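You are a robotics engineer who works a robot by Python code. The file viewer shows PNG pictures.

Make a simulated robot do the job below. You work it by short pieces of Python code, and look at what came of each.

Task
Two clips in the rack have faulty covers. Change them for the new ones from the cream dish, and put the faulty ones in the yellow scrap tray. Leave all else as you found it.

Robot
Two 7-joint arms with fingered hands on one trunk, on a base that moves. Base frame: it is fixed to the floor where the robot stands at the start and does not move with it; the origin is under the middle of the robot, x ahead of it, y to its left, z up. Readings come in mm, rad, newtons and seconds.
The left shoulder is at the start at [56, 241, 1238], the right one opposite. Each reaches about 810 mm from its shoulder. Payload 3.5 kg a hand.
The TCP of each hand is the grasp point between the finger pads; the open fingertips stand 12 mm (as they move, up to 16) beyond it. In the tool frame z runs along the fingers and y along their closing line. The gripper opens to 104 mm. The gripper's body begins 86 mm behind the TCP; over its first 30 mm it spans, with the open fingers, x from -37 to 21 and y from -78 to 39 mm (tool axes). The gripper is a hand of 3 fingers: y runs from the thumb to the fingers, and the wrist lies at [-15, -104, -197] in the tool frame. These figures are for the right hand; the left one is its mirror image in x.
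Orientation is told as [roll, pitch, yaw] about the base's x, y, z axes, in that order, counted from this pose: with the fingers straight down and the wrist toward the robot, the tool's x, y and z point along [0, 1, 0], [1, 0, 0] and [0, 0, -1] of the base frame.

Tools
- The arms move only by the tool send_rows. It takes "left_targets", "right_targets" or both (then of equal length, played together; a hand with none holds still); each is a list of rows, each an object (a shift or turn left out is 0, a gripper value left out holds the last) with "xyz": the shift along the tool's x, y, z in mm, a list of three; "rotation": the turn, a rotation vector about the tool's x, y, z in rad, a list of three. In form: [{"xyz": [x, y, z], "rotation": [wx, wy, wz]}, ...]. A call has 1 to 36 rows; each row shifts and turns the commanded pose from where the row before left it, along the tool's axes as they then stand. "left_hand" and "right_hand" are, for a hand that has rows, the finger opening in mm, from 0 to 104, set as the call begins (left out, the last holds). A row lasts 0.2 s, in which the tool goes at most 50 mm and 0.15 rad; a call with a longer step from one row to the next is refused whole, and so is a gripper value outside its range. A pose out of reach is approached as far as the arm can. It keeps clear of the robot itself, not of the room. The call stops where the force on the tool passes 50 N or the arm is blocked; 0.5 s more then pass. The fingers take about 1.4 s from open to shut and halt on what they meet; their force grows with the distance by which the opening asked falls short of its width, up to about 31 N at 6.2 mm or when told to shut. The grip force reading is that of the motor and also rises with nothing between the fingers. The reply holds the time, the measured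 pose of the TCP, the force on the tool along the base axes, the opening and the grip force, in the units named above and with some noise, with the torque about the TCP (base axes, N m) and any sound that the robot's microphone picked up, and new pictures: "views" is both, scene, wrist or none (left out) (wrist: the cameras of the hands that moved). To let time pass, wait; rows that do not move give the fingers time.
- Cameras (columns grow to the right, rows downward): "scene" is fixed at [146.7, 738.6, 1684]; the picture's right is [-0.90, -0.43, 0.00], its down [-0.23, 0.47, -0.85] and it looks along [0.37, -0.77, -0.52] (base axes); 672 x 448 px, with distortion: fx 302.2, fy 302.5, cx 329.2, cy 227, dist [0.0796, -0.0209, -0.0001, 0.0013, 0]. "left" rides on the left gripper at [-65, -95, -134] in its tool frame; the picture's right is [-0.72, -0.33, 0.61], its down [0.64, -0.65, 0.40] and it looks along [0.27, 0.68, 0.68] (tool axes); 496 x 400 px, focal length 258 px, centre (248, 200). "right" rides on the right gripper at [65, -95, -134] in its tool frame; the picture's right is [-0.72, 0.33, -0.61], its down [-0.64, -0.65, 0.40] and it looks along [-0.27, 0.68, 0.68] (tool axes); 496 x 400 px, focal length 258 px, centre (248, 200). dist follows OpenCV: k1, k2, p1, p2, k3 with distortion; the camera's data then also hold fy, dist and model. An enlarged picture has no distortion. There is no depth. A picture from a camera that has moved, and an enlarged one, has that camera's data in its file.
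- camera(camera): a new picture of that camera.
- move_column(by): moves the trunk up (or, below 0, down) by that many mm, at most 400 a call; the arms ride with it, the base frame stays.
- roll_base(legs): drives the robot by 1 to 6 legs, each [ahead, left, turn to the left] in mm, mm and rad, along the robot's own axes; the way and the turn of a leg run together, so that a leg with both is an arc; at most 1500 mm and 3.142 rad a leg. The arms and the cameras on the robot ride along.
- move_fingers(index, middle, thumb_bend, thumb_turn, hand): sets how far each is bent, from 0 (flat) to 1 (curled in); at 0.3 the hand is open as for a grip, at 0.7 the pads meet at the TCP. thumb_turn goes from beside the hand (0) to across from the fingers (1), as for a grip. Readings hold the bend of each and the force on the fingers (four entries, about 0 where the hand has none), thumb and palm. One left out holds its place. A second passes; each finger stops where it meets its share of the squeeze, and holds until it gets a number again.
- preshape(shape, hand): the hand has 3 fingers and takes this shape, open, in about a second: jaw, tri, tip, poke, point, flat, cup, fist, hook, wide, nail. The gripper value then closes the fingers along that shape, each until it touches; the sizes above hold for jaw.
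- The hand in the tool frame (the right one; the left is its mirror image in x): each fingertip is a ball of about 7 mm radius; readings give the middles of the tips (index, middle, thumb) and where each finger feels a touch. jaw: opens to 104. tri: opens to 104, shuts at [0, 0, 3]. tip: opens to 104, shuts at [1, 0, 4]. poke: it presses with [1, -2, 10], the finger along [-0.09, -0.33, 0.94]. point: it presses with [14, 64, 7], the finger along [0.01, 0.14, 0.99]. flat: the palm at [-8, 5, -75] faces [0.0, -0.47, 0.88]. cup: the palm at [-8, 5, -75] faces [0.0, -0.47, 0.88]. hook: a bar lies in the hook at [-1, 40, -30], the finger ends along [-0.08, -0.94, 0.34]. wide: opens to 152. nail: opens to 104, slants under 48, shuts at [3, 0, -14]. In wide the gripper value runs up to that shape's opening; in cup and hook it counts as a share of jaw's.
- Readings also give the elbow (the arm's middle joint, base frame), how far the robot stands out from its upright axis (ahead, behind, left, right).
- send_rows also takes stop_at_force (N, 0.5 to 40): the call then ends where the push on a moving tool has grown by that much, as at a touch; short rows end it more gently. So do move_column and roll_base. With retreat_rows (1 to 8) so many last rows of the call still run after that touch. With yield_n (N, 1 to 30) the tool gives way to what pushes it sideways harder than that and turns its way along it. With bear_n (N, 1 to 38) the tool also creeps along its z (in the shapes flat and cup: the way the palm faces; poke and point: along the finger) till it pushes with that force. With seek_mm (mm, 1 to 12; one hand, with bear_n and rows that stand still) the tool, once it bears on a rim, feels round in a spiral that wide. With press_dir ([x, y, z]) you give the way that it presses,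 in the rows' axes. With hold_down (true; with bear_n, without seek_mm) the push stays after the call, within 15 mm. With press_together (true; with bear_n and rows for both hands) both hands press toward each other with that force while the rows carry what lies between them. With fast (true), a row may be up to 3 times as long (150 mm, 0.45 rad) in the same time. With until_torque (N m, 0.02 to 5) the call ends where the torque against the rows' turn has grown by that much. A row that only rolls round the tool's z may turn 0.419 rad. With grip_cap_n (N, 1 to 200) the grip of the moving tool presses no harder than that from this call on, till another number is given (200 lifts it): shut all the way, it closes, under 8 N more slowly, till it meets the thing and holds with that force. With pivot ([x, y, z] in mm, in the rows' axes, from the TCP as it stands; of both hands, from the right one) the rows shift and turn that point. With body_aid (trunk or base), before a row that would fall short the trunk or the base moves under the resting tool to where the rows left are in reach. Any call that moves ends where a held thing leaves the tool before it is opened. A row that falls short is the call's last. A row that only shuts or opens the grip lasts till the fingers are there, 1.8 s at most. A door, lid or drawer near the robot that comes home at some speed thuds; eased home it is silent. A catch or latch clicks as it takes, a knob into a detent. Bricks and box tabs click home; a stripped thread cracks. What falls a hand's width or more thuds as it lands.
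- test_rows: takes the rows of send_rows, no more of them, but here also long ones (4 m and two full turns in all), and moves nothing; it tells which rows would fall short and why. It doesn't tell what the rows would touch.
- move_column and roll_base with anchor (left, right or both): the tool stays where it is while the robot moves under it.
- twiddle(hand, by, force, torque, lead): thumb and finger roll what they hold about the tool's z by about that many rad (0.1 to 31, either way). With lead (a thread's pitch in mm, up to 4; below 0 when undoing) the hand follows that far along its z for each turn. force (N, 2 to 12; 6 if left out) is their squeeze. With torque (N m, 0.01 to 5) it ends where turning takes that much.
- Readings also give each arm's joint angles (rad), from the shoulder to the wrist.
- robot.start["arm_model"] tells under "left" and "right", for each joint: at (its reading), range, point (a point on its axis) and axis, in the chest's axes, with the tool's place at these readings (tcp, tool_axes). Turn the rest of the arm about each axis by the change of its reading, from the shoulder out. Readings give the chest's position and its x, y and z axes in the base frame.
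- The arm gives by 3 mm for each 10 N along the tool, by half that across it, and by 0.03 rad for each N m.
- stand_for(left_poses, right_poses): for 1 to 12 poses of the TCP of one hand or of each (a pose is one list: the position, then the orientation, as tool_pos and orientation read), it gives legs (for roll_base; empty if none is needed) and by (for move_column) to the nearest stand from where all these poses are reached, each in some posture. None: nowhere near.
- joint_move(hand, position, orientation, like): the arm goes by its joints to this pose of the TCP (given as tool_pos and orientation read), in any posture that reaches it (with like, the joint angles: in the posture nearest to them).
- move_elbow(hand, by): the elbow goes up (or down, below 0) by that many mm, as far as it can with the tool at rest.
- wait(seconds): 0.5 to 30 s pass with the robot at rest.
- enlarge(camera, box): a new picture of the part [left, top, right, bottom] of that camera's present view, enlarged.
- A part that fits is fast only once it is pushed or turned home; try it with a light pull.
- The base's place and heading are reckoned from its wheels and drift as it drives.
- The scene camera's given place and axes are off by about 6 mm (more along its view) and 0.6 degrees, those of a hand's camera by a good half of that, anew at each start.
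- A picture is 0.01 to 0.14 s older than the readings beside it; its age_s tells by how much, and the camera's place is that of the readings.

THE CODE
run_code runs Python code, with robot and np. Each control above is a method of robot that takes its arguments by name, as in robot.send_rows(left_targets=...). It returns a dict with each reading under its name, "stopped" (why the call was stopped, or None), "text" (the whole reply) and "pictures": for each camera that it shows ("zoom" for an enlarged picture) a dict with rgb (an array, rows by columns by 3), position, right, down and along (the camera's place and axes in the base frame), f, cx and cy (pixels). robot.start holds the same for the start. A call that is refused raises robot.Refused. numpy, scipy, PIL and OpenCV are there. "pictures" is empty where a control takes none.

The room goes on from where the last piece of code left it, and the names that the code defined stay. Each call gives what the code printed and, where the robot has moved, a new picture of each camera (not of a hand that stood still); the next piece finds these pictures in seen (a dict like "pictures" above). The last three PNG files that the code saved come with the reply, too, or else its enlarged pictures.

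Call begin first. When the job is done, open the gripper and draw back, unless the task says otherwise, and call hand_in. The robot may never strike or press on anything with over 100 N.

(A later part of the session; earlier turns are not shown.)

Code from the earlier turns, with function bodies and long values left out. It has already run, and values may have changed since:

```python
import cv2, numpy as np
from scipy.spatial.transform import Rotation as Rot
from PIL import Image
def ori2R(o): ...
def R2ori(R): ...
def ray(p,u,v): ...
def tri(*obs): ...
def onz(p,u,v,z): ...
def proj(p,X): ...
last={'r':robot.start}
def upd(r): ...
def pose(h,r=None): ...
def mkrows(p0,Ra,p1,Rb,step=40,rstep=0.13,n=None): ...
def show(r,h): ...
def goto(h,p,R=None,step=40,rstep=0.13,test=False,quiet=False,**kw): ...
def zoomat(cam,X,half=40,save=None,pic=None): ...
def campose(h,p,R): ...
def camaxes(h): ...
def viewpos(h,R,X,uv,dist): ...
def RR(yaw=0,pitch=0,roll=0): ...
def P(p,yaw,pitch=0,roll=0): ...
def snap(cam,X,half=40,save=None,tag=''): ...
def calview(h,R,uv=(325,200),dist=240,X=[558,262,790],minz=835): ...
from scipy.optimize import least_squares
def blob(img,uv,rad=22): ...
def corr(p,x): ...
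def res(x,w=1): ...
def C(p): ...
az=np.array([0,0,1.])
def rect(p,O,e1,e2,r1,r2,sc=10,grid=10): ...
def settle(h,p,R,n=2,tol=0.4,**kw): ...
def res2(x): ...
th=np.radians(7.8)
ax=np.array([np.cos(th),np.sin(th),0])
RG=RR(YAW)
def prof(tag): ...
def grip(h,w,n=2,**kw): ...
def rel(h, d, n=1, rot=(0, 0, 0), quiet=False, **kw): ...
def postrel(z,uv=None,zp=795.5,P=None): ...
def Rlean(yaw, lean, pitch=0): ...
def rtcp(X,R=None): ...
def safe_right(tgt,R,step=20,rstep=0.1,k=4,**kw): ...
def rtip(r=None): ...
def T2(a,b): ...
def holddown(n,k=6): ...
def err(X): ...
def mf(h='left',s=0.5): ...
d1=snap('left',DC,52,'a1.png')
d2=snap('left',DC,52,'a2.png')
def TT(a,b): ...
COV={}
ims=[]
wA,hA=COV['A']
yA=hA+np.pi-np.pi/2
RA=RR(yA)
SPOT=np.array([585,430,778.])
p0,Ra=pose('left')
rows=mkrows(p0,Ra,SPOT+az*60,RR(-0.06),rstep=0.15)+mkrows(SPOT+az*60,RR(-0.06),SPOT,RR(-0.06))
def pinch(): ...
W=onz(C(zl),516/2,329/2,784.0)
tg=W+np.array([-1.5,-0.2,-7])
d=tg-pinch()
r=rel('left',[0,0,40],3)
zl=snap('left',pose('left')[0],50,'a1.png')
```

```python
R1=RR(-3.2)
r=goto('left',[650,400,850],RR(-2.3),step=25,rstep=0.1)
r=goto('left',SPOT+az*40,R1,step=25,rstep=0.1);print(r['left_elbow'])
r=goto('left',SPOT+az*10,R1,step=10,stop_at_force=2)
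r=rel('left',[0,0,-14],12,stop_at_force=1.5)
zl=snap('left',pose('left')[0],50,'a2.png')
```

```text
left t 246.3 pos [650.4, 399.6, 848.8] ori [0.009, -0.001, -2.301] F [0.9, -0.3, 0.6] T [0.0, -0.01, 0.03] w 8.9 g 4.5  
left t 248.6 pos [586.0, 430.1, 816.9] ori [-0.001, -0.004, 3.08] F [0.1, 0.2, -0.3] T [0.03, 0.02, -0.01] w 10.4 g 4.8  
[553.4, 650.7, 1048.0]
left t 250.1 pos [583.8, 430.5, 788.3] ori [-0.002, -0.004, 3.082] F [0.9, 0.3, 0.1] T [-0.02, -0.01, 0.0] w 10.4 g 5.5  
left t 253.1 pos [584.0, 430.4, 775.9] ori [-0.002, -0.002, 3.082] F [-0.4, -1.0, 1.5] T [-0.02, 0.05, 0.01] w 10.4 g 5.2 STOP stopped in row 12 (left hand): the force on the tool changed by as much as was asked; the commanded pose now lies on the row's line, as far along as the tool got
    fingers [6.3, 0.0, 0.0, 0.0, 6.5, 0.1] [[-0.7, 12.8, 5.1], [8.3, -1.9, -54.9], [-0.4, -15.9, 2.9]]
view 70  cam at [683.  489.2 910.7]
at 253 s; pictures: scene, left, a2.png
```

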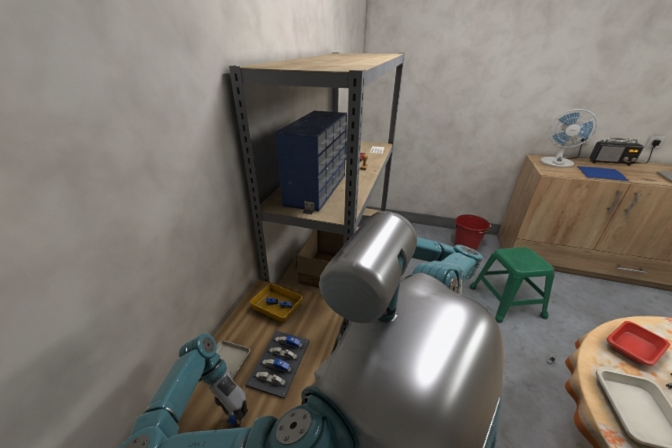

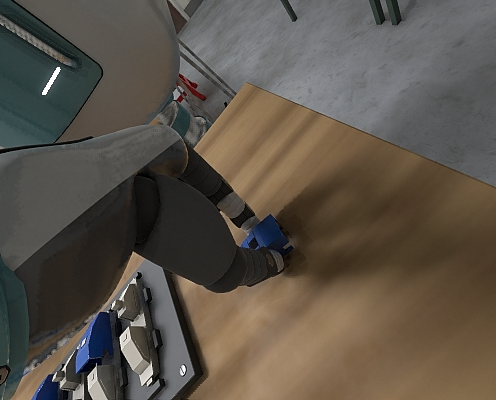

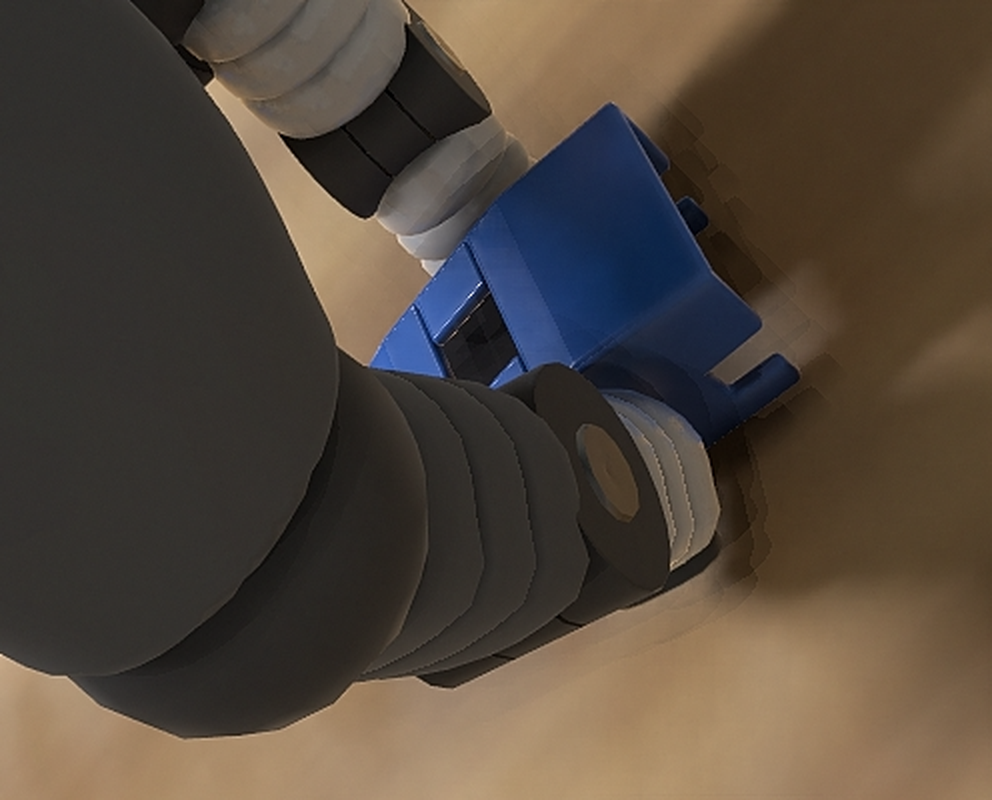

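```python
r=rel('left',[0,0,0.7],1)
r=grip('left',29,4);show(r,'left')
r=rel('left',[0,0,25],3)
r=rel('left',[0,0,35],2)
S0=np.array([585,430,779.])
for y in [-2.2,-1.2]:
    r=goto('left',[600,430,850],RR(y),step=25,rstep=0.13)
e1=snap('left',S0,45,'a2.png')
r=goto('left',S0+az*35,RR(-0.06),step=25,rstep=0.13);print(r['left_elbow'])
upd(robot.wait(seconds=0.5))
e2=snap('left',S0,45,'a1.png')
```

```text
left t 253.6 pos [584.0, 430.4, 777.4] ori [-0.002, -0.002, 3.082] F [0.4, 0.1, 0.3] T [-0.01, 0.02, 0.02] w 10.3 g 5.0  
    fingers [6.2, 0.0, 0.1, 0.0, 6.3, 0.1] [[-0.7, 12.8, 5.1], [8.3, -1.9, -54.9], [-1.0, -16.0, 2.9]]
left t 255.4 pos [584.0, 430.4, 777.5] ori [-0.002, -0.002, 3.082] F [-0.6, -0.5, -0.2] T [0.01, 0.02, -0.01] w 28.7 g 0.0  
left t 256.4 pos [584.2, 429.6, 803.0] ori [-0.002, -0.002, 3.082] F [-0.2, 0.5, -0.6] T [-0.02, 0.0, -0.01] w 28.7 g 0.1  
    fingers [0.0, 0.1, 0.0, 0.0, 0.1, 0.1] [[-0.2, 22.0, 4.5], [8.9, -3.6, -47.2], [0.6, -22.0, 2.8]]
left t 257.1 pos [585.4, 430.0, 838.8] ori [-0.001, -0.001, 3.084] F [0.4, 0.4, -0.8] T [0.0, -0.01, 0.02] w 28.7 g 0.0  
    fingers [0.0, 0.1, 0.0, 0.0, 0.0, 0.0] [[-0.2, 22.0, 4.5], [8.9, -3.6, -47.2], [0.6, -22.0, 2.8]]
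left t 259.1 pos [599.1, 429.8, 847.9] ori [0.002, 0.002, -2.197] F [0.2, 0.3, -0.8] T [0.0, -0.01, 0.0] w 28.7 g 0.1  
left t 261.2 pos [601.4, 430.9, 852.0] ori [0.0, -0.005, -1.196] F [0.6, 0.4, -0.3] T [-0.02, 0.01, 0.0] w 28.7 g 0.0  
view 71  cam at [506.4 493.6 986.3]
left t 263.4 pos [584.1, 430.1, 813.8] ori [0.006, -0.001, -0.062] F [0.1, -0.6, 0.5] T [0.03, 0.02, 0.03] w 28.7 g 0.2  
[483.6, 730.8, 1007.1]
view 72  cam at [484.5 370.4 947.7]
at 264 s; pictures: scene, left, a2.png, a1.png
```

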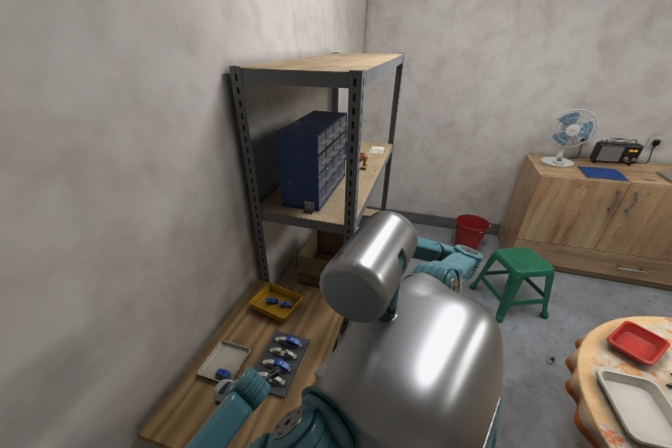

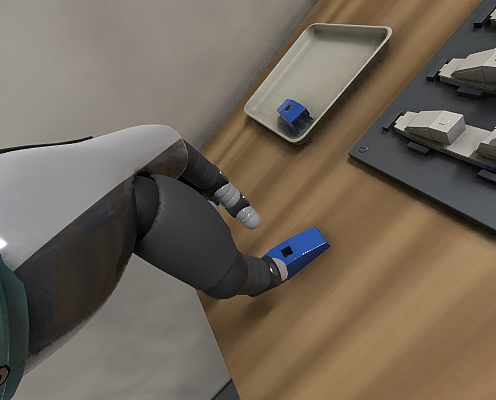

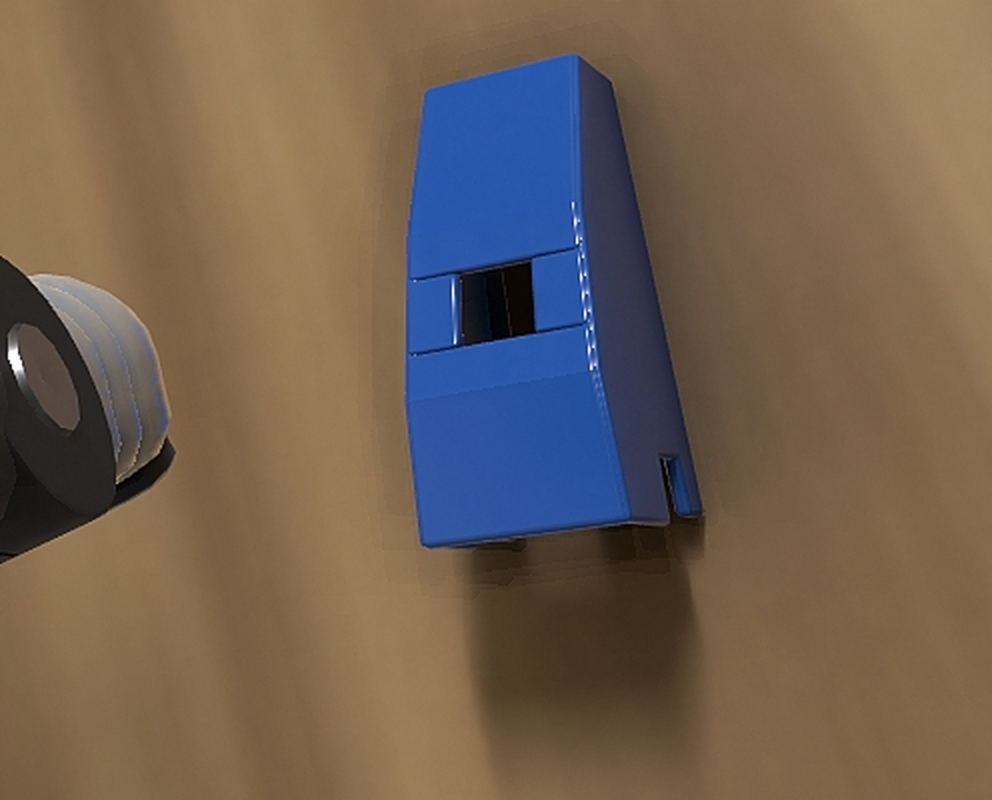

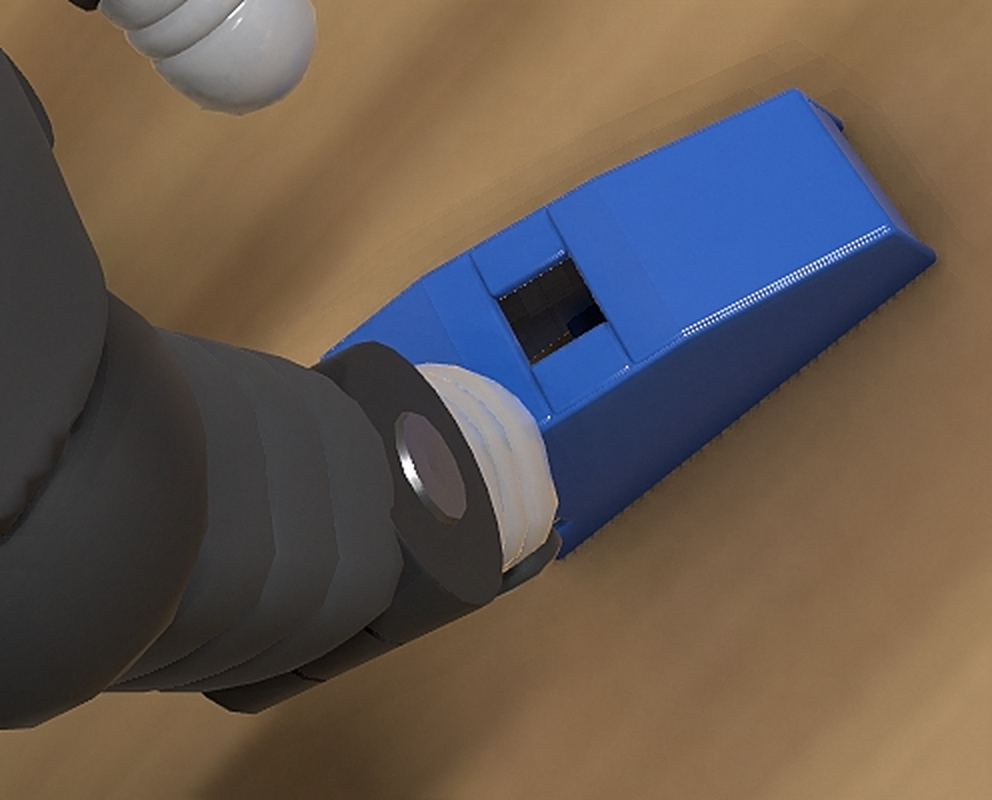

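```python
M={'FL':(20.9,9.3,1.85),'FR':(20.9,-9.3,1.85),'RL':(-26,7.85,-9.6),'RR':(-26,-7.85,-9.6),'wFL':(3.5,3.7,0.85),'wFR':(3.5,-3.7,0.85),'wRL':(-3.5,3.7,-0.85),'wRR':(-3.5,-3.7,-0.85)}
def fitflat(obs,x0,z=None):
    def f(x):
        R=Rot.from_euler('z',x[3]).as_matrix();o=[]
        for q,d in obs:
            for k,uv in d.items(): o+=list(proj(q,x[:3]+R@np.array(M[k]))*2-uv)
        if z is not None: o.append((x[2]-z)*50)
        return np.array(o)
    s=least_squares(f,x0);print('fit',s.x[:3],np.degrees(s.x[3]),'rms',np.std(s.fun).round(1));return s.x
o1={'FL':(628,518),'FR':(423,546),'RL':(578,54),'RR':(426,91),'wRL':(532,260),'wFL':(536,333),'wFR':(458,346),'wRR':(456,273)}
o2={'RL':(893,228),'RR':(798,89),'wRR':(567,256),'wRL':(607,321),'wFL':(533,365),'wFR':(499,298)}
xa=fitflat([(C(e1),o1),(C(e2),o2)],[585,430,780,1.5])
fitflat([(C(e1),o1)],xa);fitflat([(C(e2),o2)],xa)
xb=fitflat([(C(e2),o2)],xa,z=xa[2])
Rz=Rot.from_euler('z',xb[3]).as_matrix()
for nm,uv in [('bRL',(936,258)),('fork',(561,558))]:
    o,d=ray(C(e2),uv[0]/2,uv[1]/2);o=Rz.T@(o-xb[:3]);d=Rz.T@d
    yy=7.9 if nm=='bRL' else 9.3
    print(nm,o+d*(yy-o[1])/d[1])
```

```text
fit [585.95 426.35 778.39] 86.19819934965 rms 8.2
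fit [585.48 427.26 782.09] 87.30368456100322 rms 1.5
fit [583.74 426.15 780.01] 87.15665347441123 rms 1.4
fit [584.7  426.56 778.4 ] 87.10168819614238 rms 1.7
bRL [-26.2    7.9  -18.38]
fork [ 17.01   9.3  -18.72]
at 264 s; pictures: none, as the robot has not moved
```

```python
def takeflat(x,h=-6.8,a=1.0,cap=5):
    yw=x[3]-np.pi/2;R=RR(yw);fw=np.array([np.cos(x[3]),np.sin(x[3]),0])
    tg=x[:3]+fw*a+az*h
    p0,Ra=pose('left');rv=Rot.from_matrix(R@Ra.T).as_rotvec()
    d=tg+az*16-pinch();r=rel('left',d,5,rot=rv,stop_at_force=2.5);print(pinch())
    d=tg-pinch();r=rel('left',d*[0.7,0.7,0.5],4,stop_at_force=2.5);print(pinch())
    d=tg-pinch();r=rel('left',d*[0.6,0.6,1],5,stop_at_force=2.5);print(pinch(),tg)
    r=grip('left',0,4,grip_cap_n=cap);show(r,'left');print(r['left_finger forces'],r.get('left_touch'),r.get('left_mean force'),pinch())
takeflat(xb)
g0=snap('left',xb[:3],50,'a2.png');g0['r']=last['r']
r=grip('left',0,3,grip_cap_n=10)
r=rel('left',[0,0,20],4,stop_at_force=3)
r=rel('left',[0,0,45],3)
g1=snap('left',pose('left')[0]-az*3,45,'a1.png');g1['r']=last['r']
```

```text
left t 265.4 pos [584.7, 428.1, 791.9] ori [0.001, 0.008, -0.048] F [0.0, 0.3, 0.7] T [-0.03, 0.01, 0.02] w 28.7 g 0.0  
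    fingers [0.1, 0.0, 0.0, 0.0, 0.0, 0.0] [[-0.2, 22.0, 4.5], [8.9, -3.6, -47.2], [0.6, -22.0, 2.8]]
[584.68 428.3  788.25]
left t 266.6 pos [585.9, 426.5, 782.5] ori [0.001, 0.008, -0.048] F [0.1, 0.0, -0.5] T [-0.01, 0.01, -0.03] w 28.7 g 0.1  
    fingers [0.0, 0.0, 0.0, 0.0, 0.0, 0.0] [[-0.2, 22.0, 4.5], [8.9, -3.6, -47.2], [0.6, -22.0, 2.8]]
[585.88 426.7  778.85]
left t 268.0 pos [584.1, 426.9, 775.1] ori [0.001, 0.008, -0.048] F [-0.4, 0.3, 0.1] T [0.01, 0.03, -0.01] w 28.7 g 0.0  
    fingers [0.1, 0.0, 0.0, 0.0, 0.0, 0.1] [[-0.2, 22.0, 4.5], [8.9, -3.6, -47.2], [0.6, -22.0, 2.8]]
[584.08 427.1  771.45] [584.75 427.55 771.6 ]
left t 269.7 pos [584.1, 426.9, 775.2] ori [0.001, 0.008, -0.048] F [0.0, -1.2, 0.2] T [0.02, 0.0, -0.04] w 15.1 g 4.9  
[4.9, 0.0, 0.1, 0.0, 4.9, 0.0] [[0.4, 11.3, 4.6], None, [-0.5, -6.7, 3.3]] [-0.01, 0.12, 0.02] [585.97 426.81 771.83]
view 73  cam at [486.2 366.1 908.8]
left t 271.6 pos [582.8, 425.9, 794.5] ori [0.001, 0.008, -0.047] F [-0.6, 0.9, -0.2] T [-0.01, -0.01, -0.01] w 14.3 g 10.3  
    fingers [9.1, 0.1, 0.0, 0.0, 9.0, 0.0] [[-1.0, 15.1, 4.0], [7.5, -3.1, -58.9], [0.1, -12.3, 3.1]]
left t 272.6 pos [583.8, 424.9, 838.8] ori [0.0, 0.008, -0.048] F [0.6, 0.9, -0.6] T [0.03, -0.04, -0.02] w 14.3 g 10.1  
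    fingers [9.0, 0.1, 0.0, 0.0, 9.0, 0.1] [[-1.0, 15.1, 4.0], [7.5, -3.1, -58.9], [0.1, -12.3, 3.1]]
view 74  cam at [486.1 365.7 972.7]
at 273 s; pictures: scene, left, a2.png, a1.png
```

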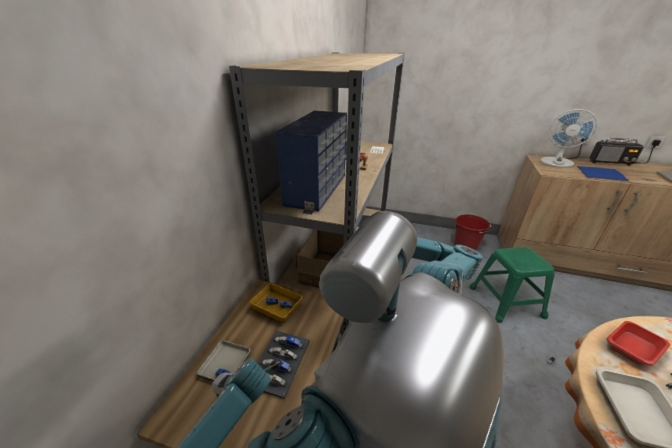

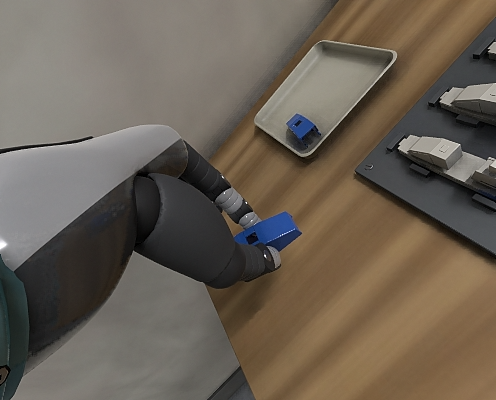

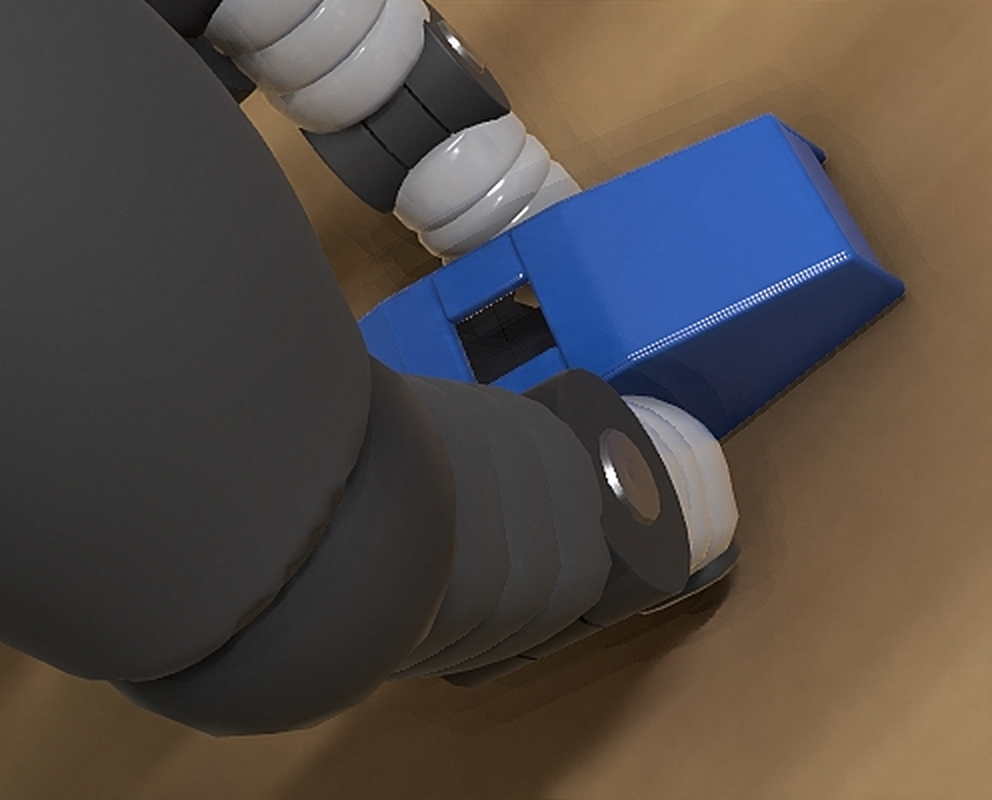

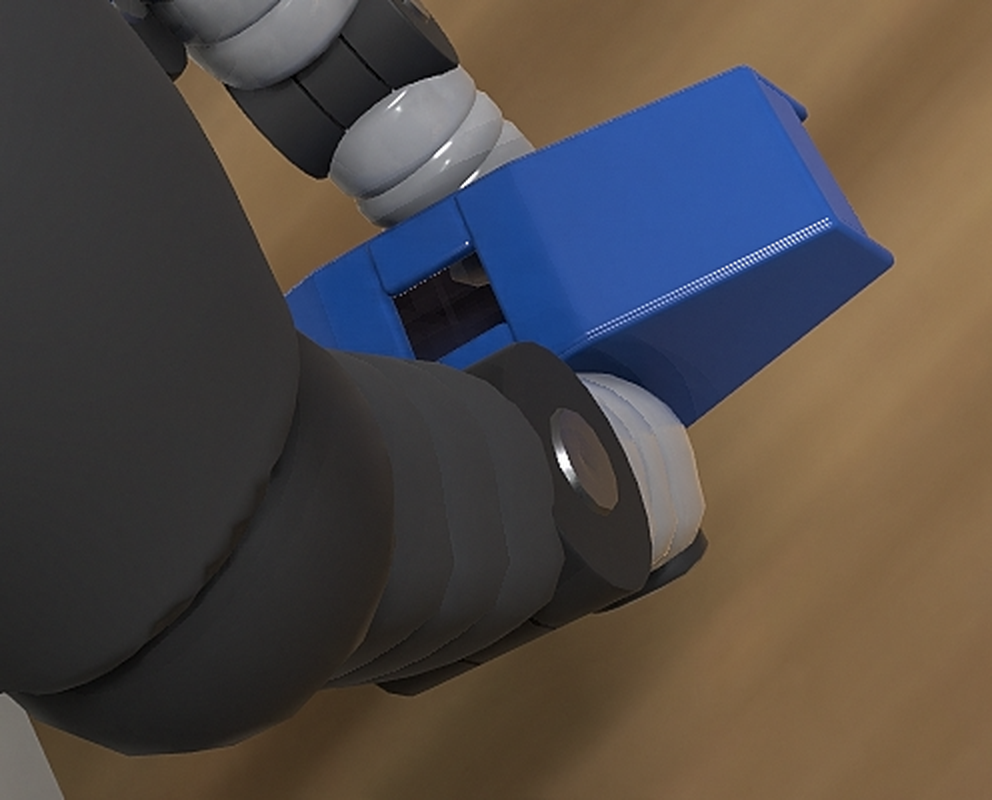

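```python
P1=np.array([547.2,296.0,795.0])
r=goto('left',[560,360,850],RR(-0.8),step=25,rstep=0.12)
r=goto('left',P1+az*40,RG,step=20,rstep=0.12)
r=goto('left',P1+az*24,RG,step=8,stop_at_force=2)
r=safe_right([480,50,900],RR(0.55,0),step=25,k=5)
r=safe_right([520,135,860],RR(0.7,0),step=25,k=5)
upd(robot.wait(seconds=0.5))
zl=snap('left',P1-ax*8+az*3,56,'a1.png')
zr=snap('right',P1-ax*8+az*3,56,'a2.png')
```

```text
left t 274.3 pos [560.9, 361.9, 850.7] ori [-0.001, 0.0, -0.802] F [0.5, 0.4, -0.5] T [-0.02, 0.0, -0.01] w 14.3 g 10.5  
left t 275.9 pos [546.5, 297.4, 836.4] ori [0.005, -0.002, -1.434] F [0.6, -0.2, -0.4] T [-0.01, -0.01, 0.01] w 14.3 g 10.6  
left t 277.0 pos [546.4, 295.0, 818.4] ori [-0.004, -0.004, -1.432] F [0.7, 0.7, -0.2] T [-0.02, 0.0, -0.01] w 14.3 g 9.3  
5 every row is in reach
[481.0, 50.9, 900.5] elbow [198.9, -184.4, 991.2] [0.2, 0.7, 0.4] None
5 every row is in reach
[518.1, 133.9, 858.6] elbow [270.8, -125.2, 940.8] [-0.3, -0.6, 0.6] None
view 75  cam at [470.2 379.5 951.7]
view 76  cam at [404.9 122.1 993.2]
at 280 s; pictures: scene, right, left, a1.png, a2.png
```

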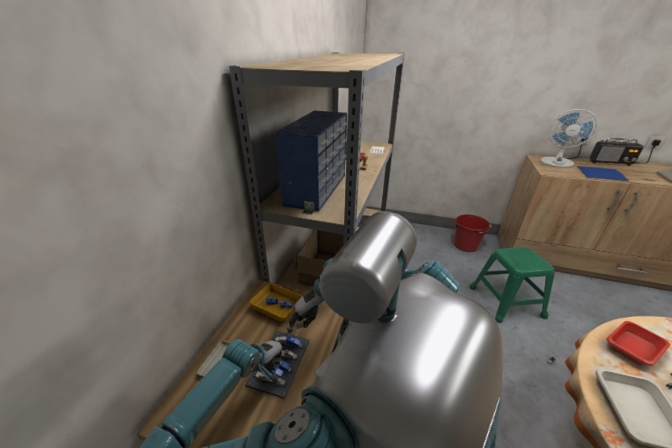

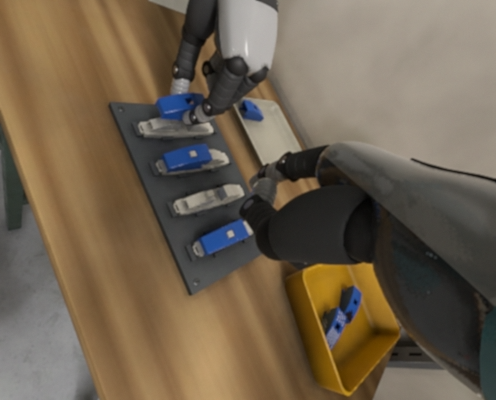

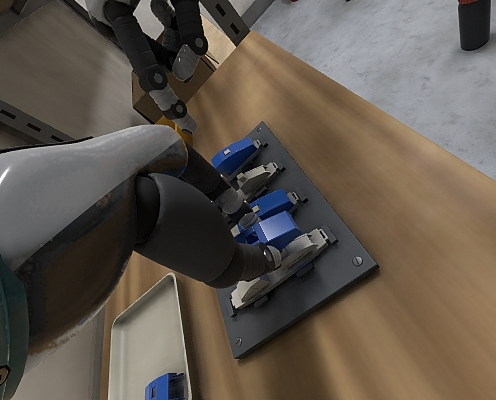

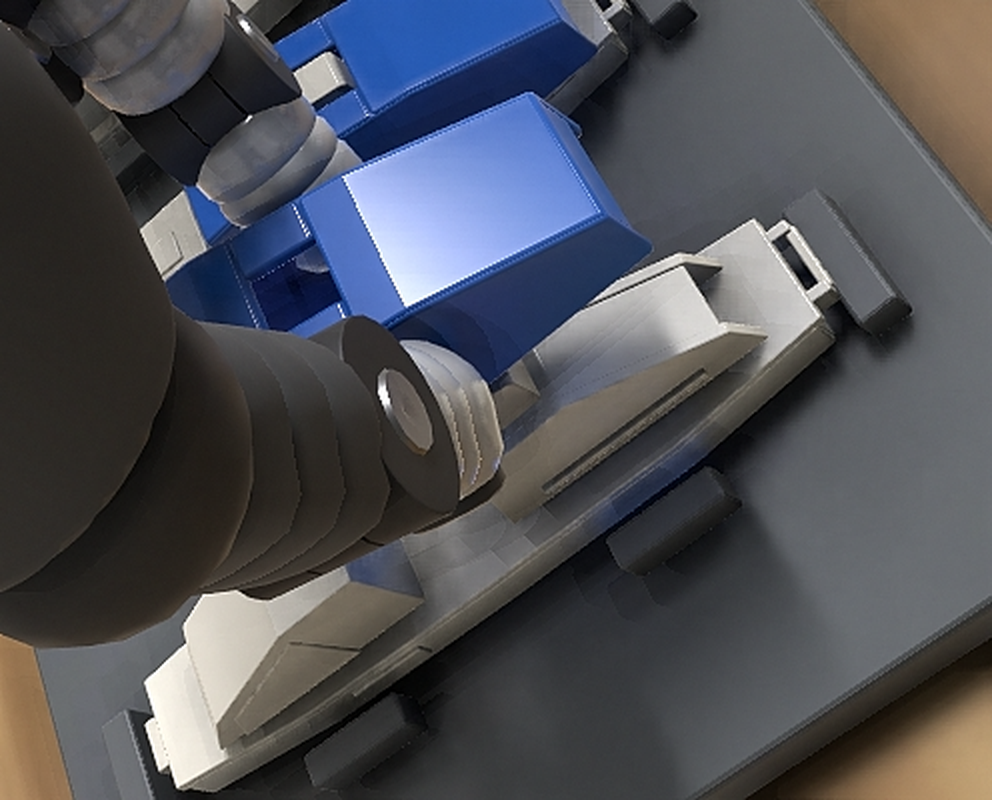

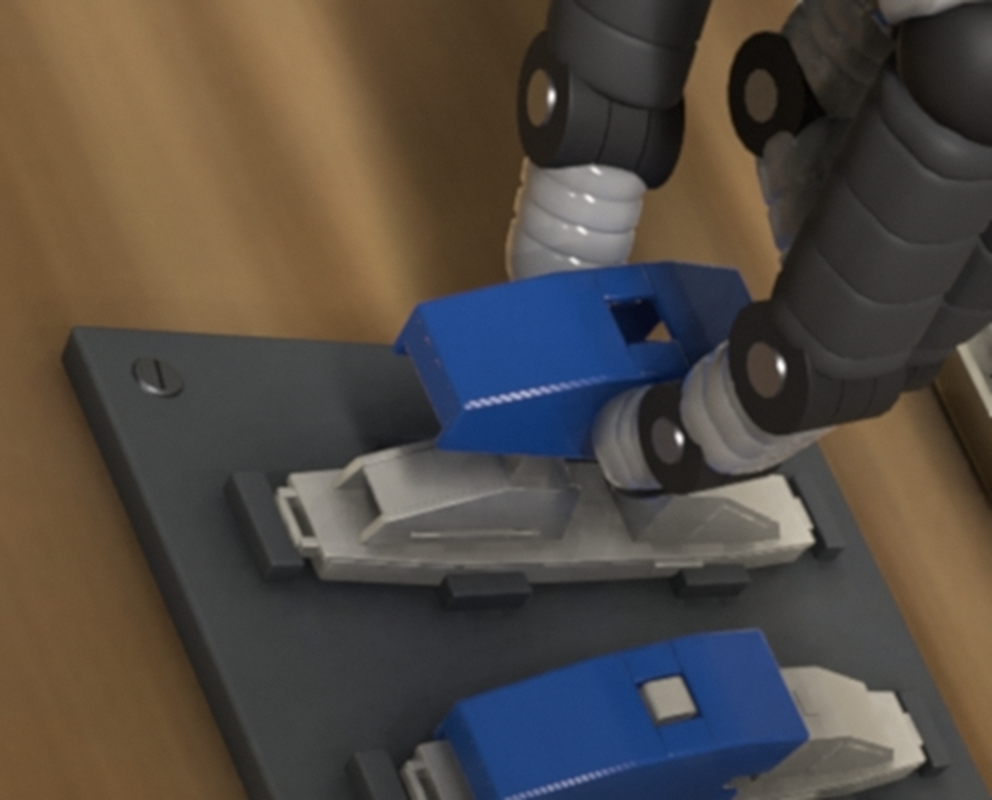

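```python
r=rel('left',[0,0,18],3)
upd(robot.wait(seconds=0.5))
def big(z,name,k=2): Image.fromarray(z['rgb']).resize((z['rgb'].shape[1]*k,z['rgb'].shape[0]*k),Image.LANCZOS).save(name)
zl=snap('left',P1+ax*6+az*0,56,'a1.png')
zr=snap('right',P1+ax*6+az*8,46,'a2.png')
```

```text
left t 281.3 pos [546.4, 295.0, 835.1] ori [-0.004, -0.004, -1.431] F [-0.7, 1.6, -0.5] T [0.02, 0.0, -0.04] w 14.3 g 9.9  
    fingers [9.1, 0.1, 0.0, 0.0, 9.0, 0.0] [[-1.0, 15.1, 4.0], [7.5, -3.1, -58.9], [-1.1, -13.4, 3.7]]
view 77  cam at [468.4 379.8 970.3]
view 78  cam at [404.9 122.  993.1]
at 282 s; pictures: scene, left, a1.png, a2.png
```

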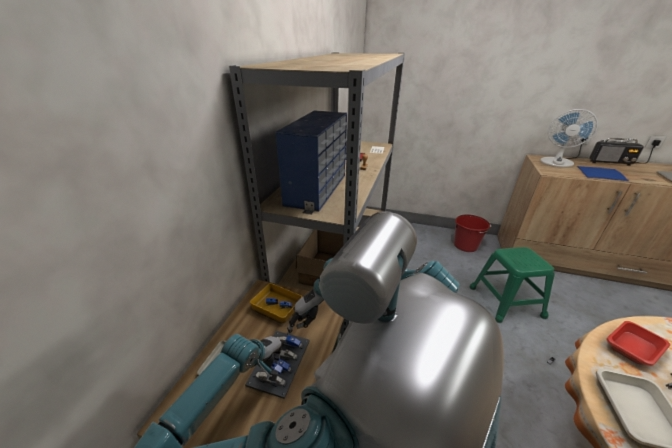

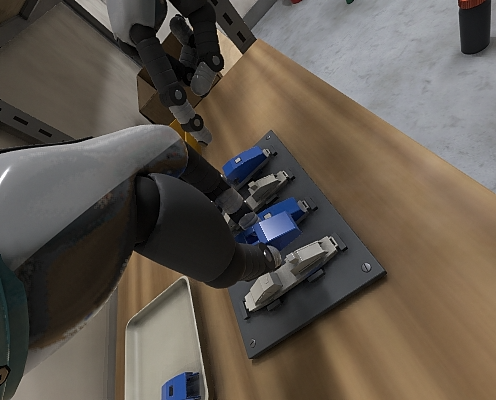

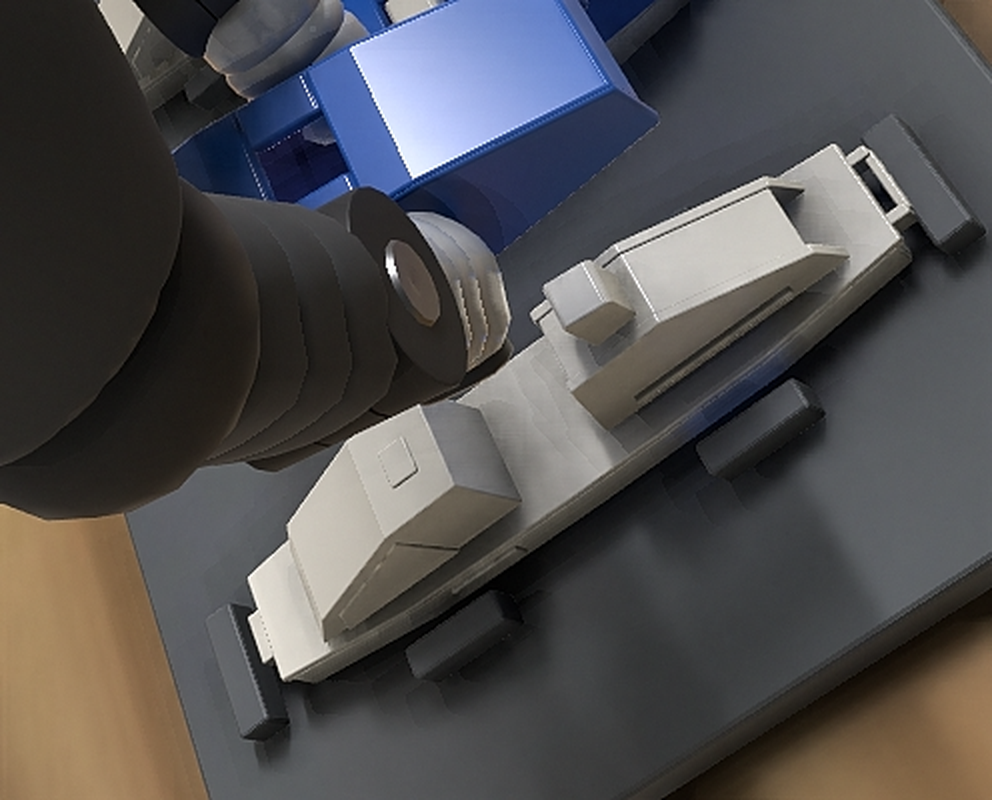

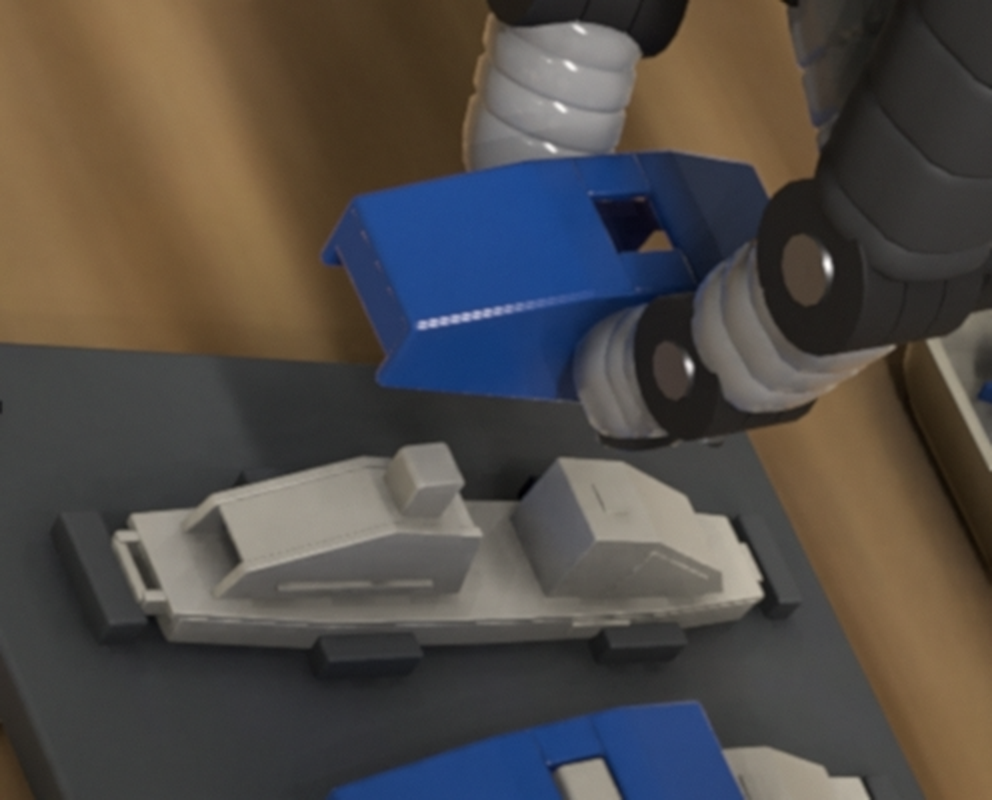

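```python
bl={'post':(577,293),'rR':(836,144),'rL':(900,237),'fR':(247,577),'fL':(283,681),'sq':(397,462),'kR':(419,405),'kL':(453,486),'tR':(803,190),'tL':(848,256)}
br={'post':(432,465),'rR':(173,616),'rL':(130,514),'fR':(762,594),'fL':(727,516),'sq':(612,497),'kR':(596,541),'kL':(559,459),'tR':(215,594),'tL':(185,527)}
Bp={k:T2(bl[k],br[k]) for k in bl}
d=(Bp['fR'][0]+Bp['fL'][0]-Bp['rR'][0]-Bp['rL'][0]);hd=np.arctan2(d[1],d[0]);print(np.degrees(hd),Bp['post'])
Rz=Rot.from_euler('z',hd).as_matrix()
for k,v in Bp.items(): print(k,Rz.T@(v[0]-Bp['post'][0]),v[1])
cl={'RL':(613,86),'bRL':(658,118),'wRR':(321,116),'wRL':(351,174),'wFR':(257,152)}
cr={'RL':(357,198),'RR':(417,328),'bRL':(322,259),'bRR':(377,382),'FL':(753,165),'wRL':(592,198),'wFL':(647,194),'wFR':(675,249),'wRR':(619,253)}
for k in cl:
    X,e=T2(cl[k],cr[k]);print(k,Rz.T@(X-Bp['post'][0]),e)
```

```text
8.016997555198953 (array([546.04, 293.49, 793.69]), [1.47, 1.47])
post [0. 0. 0.] [1.47, 1.47]
rR [-29.21  -6.86 -20.13] [1.37, 1.37]
rL [-29.31   6.97 -19.32] [1.33, 1.33]
fR [ 64.09  -6.86 -20.36] [1.26, 1.26]
fL [ 64.41   6.97 -20.52] [1.62, 1.62]
sq [31.23  0.02 -6.39] [1.51, 1.51]
kR [26.88 -5.43 -8.51] [1.63, 1.63]
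kL [25.97  6.32 -6.78] [1.42, 1.42]
tR [-23.17  -4.4  -19.51] [1.47, 1.47]
tL [-23.24   5.15 -19.42] [1.53, 1.53]
RL [-24.14   5.92  36.28] [1.74, 1.74]
bRL [-24.16   5.78  27.17] [1.52, 1.52]
wRR [-0.7  -5.8  44.59] [1.6, 1.6]
wRL [-0.85  1.47 44.52] [1.78, 1.78]
wFR [ 6.08 -5.98 46.21] [1.51, 1.51]
at 282 s; pictures: none, as the robot has not moved
```

```python
M.update({'bRL':(-26.2,7.9,-18.6),'bRR':(-26.2,-7.9,-18.6),'forkL':(17,9.3,-18.7),'forkR':(17,-9.3,-18.7)})
MB={'post':(0,0,0),'rR':(-29.25,-6.9,-19.8),'rL':(-29.25,6.9,-19.8),'fR':(64.25,-6.9,-20.2),'fL':(64.25,6.9,-20.2),'sq':(31.2,0,-6.4),'tR':(-23.2,-4.8,-19.5),'tL':(-23.2,4.8,-19.5)}
def joint(zl,zr,bl,br,cl,cr,P0,verbose=True):
    ql=C(zl)
    def f(x):
        qr=dict(zr);qr['position']=zr['position']+x[10:13]
        Rb=Rot.from_euler('z',x[3]).as_matrix();Rc=Rb@Rot.from_rotvec(x[7:10]).as_matrix();tc=x[:3]+Rb@x[4:7];o=[]
        for q,b,c in [(ql,bl,cl),(qr,br,cr)]:
            for k,uv in b.items():
                if k in MB: o+=list((proj(q,x[:3]+Rb@np.array(MB[k]))*2-uv)/2)
            for k,uv in c.items(): o+=list((proj(q,tc+Rc@np.array(M[k]))*2-uv)/2)
        o+=list(x[10:13]/3)
        return np.array(o)
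    s=least_squares(f,np.r_[P0,th,0,0,25,0,0,0,0,0,0]);x=s.x
    sd=np.sqrt(np.diag(np.linalg.inv(s.jac.T@s.jac)))
    print('body',x[:3],np.degrees(x[3]).round(2),'| cover rel',x[4:7],'rot deg',np.degrees(x[7:10]),'| camoff',x[10:13],'rms px',(2*np.std(s.fun[:-3])).round(1),'sd',sd[4:7],np.degrees(sd[7:10]))
    if verbose: print((s.fun[:-3]*2).round(0))
    return x
x=joint(zl,zr,bl,br,cl,cr,P1)
def correct(x,hgoal,gain=1.0,n=5,rot=True,**kw):
    Rb=Rot.from_euler('z',x[3]).as_matrix()
    rv=-Rb@x[7:10] if rot else np.zeros(3)
    tc=x[:3]+Rb@x[4:7];p_,R_=pose('left')
    # the window moves with the turn about the TCP
    tc2=p_+Rot.from_rotvec(rv).as_matrix()@(tc-p_)
    d=x[:3]+az*hgoal-tc2;d[:2]*=gain
    print('move',d,'rot',np.degrees(rv))
    return rel('left',d,n,rot=rv,**kw)
r=correct(x,23,n=8,stop_at_force=2)
upd(robot.wait(seconds=0.5))
zl=snap('left',P1+ax*4+az*3,58,'a1.png')
zr=snap('right',P1+ax*6+az*4,44,'a2.png')
```

```text
body [544.63 293.96 793.11] 8.09 | cover rel [ 2.43 -2.28 45.26] rot deg [ 0.18  0.77 -0.08] | camoff [-1.89  1.71 -2.47] rms px 1.7 sd [0.11 0.11 0.17] [0.62 0.3  0.31]
[ 1.  1.  1. -1.  3.  2.  0.  1. -1.  0.  1.  1. -1. -2. -1. -1. -6.  3. -0.  2.  3. -3. -1. -1.  2. -1.  0. -1.  0. -2. -1.  1.  4.  0.  1. -0.  1.
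  0. -0.  2. -1.  1.  1.  1.  1. -2. -0. -1.  3.  0. -3. -1. -3. -1.  0. -0. -0.  1. -2.  1.]
move [ -2.68   1.91 -22.28] rot [-0.07 -0.79  0.08]
left t 283.9 pos [543.0, 295.3, 812.7] ori [0.012, 0.002, -1.432] F [0.0, 0.0, -0.8] T [0.0, 0.01, -0.01] w 14.2 g 10.3  
    fingers [9.2, 0.0, 0.1, 0.0, 9.2, 0.0] [[-1.0, 15.1, 4.0], [7.5, -3.1, -58.9], [-1.1, -13.4, 3.7]]
view 79  cam at [464.1 380.3 946.5]
view 80  cam at [404.9 122.1 993.1]
at 284 s; pictures: scene, left, a1.png, a2.png
```

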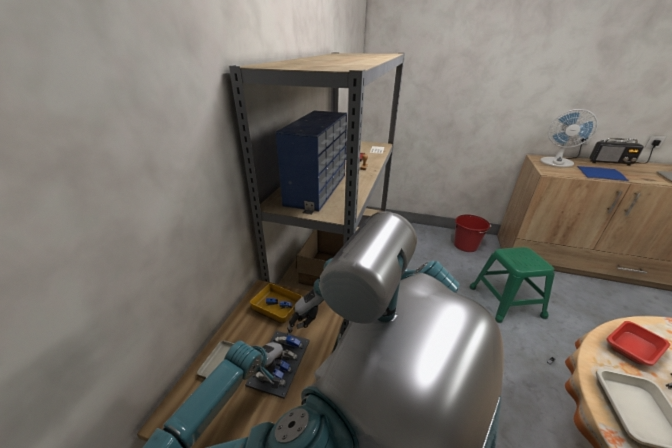

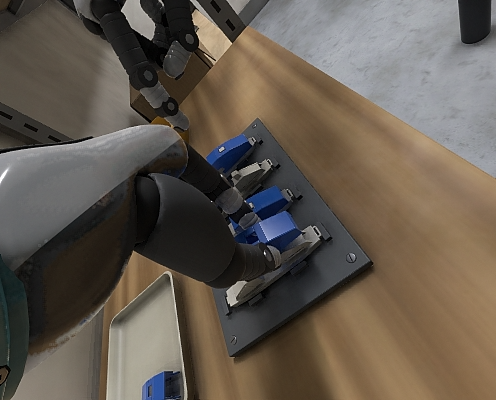

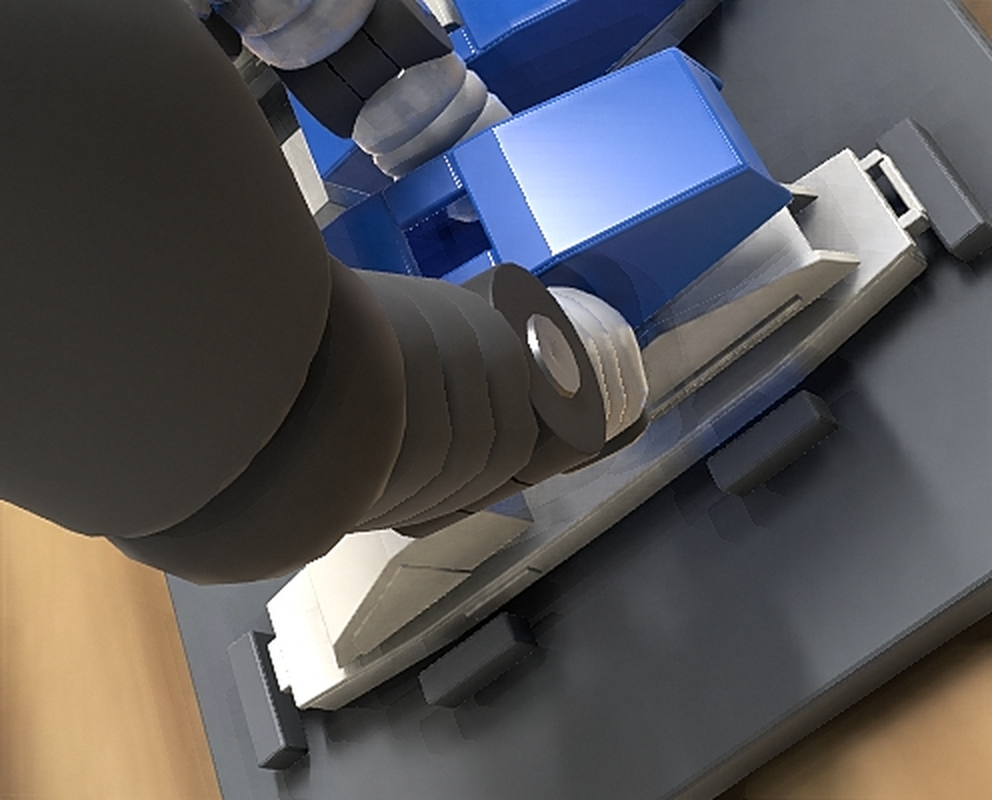

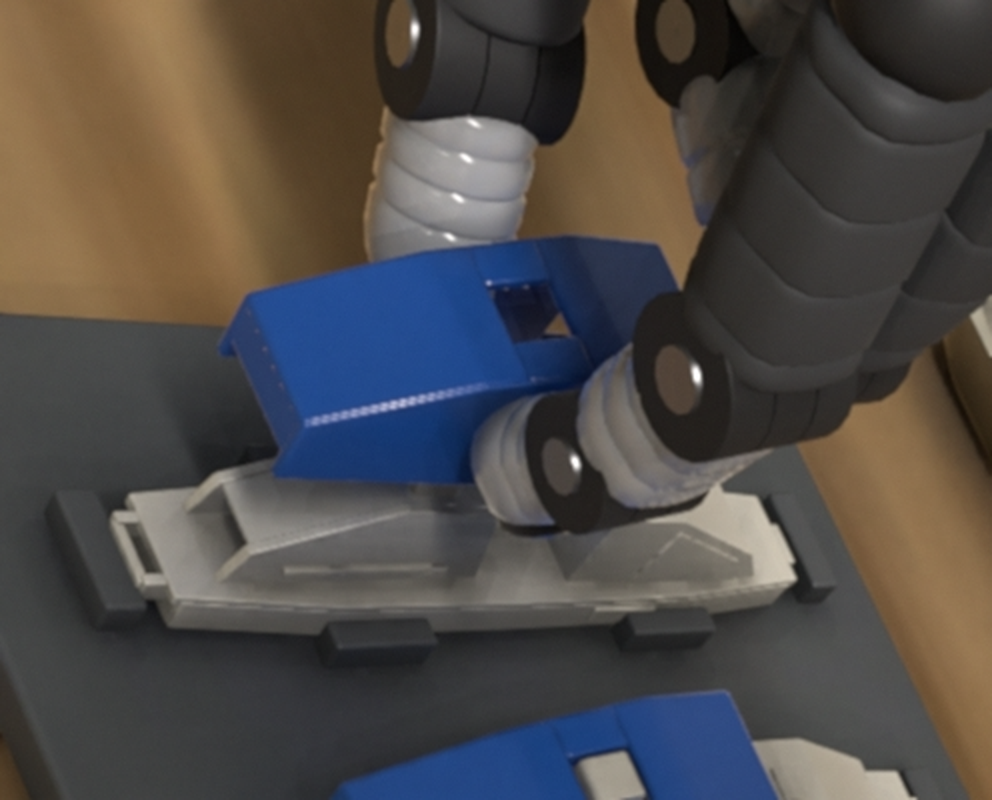

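```python
bl={'rR':(848,148),'rL':(915,243),'fR':(266,604),'fL':(301,708),'tL':(859,262),'tR':(816,195)}
br={'rR':(171,597),'rL':(126,494),'fR':(796,579),'fL':(757,496),'tR':(218,577),'tL':(185,508)}
cl={'RL':(748,166),'RR':(677,47),'bRL':(792,197),'bRR':(722,84),'wRR':(466,193),'wRL':(495,250),'wFR':(404,229)}
cr={'RL':(250,294),'RR':(305,424),'bRL':(219,350),'bRR':(273,474),'FL':(657,244),'wRL':(486,286),'wFL':(545,281),'wFR':(573,337),'wRR':(513,344)}
x=joint(zl,zr,bl,br,cl,cr,P1)
```

```text
body [544.94 293.63 792.94] 7.96 | cover rel [-0.41  0.02 22.55] rot deg [ 0.6  -0.25 -0.19] | camoff [-1.61  1.09 -2.44] rms px 1.6 sd [0.11 0.11 0.17] [0.54 0.29 0.31]
[ 4. -0.  1.  0.  2.  1. -3.  1.  0. -1.  1. -1. -5.  2. -3.  4.  0.  1. -0. -1.  2. -3. -1. -1.  2. -1.  2.  1.  1. -0.  3. -1.  1. -0. -1.  2. -0.
 -0. -0.  1.  2. -2. -1. -1.  1.  1. -2. -0. -2.  1.  0. -0. -1.  0. -2.  0.]
at 284 s; pictures: none, as the robot has not moved
```

```python
r=rel('left',ax*0.3+az*(-12),10,stop_at_force=2)
print(mf())
zl=snap('left',P1+ax*4-az*2,58,'a1.png')
zr=snap('right',P1+ax*6-az*2,44,'a2.png')
```

```text
left t 286.7 pos [544.5, 297.2, 801.7] ori [0.012, 0.002, -1.432] F [-0.4, -1.2, 0.8] T [0.01, -0.01, 0.04] w 14.2 g 9.7  
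    fingers [9.0, 0.1, 0.0, 0.0, 9.0, 0.0] [[-1.0, 15.1, 4.0], [7.5, -3.1, -58.9], [-1.1, -13.4, 3.7]]
[-0.12 -0.35  0.07]
view 81  cam at [465.3 380.3 935.9]
view 82  cam at [404.9 122.1 993.2]
at 287 s; pictures: scene, left, a1.png, a2.png
```

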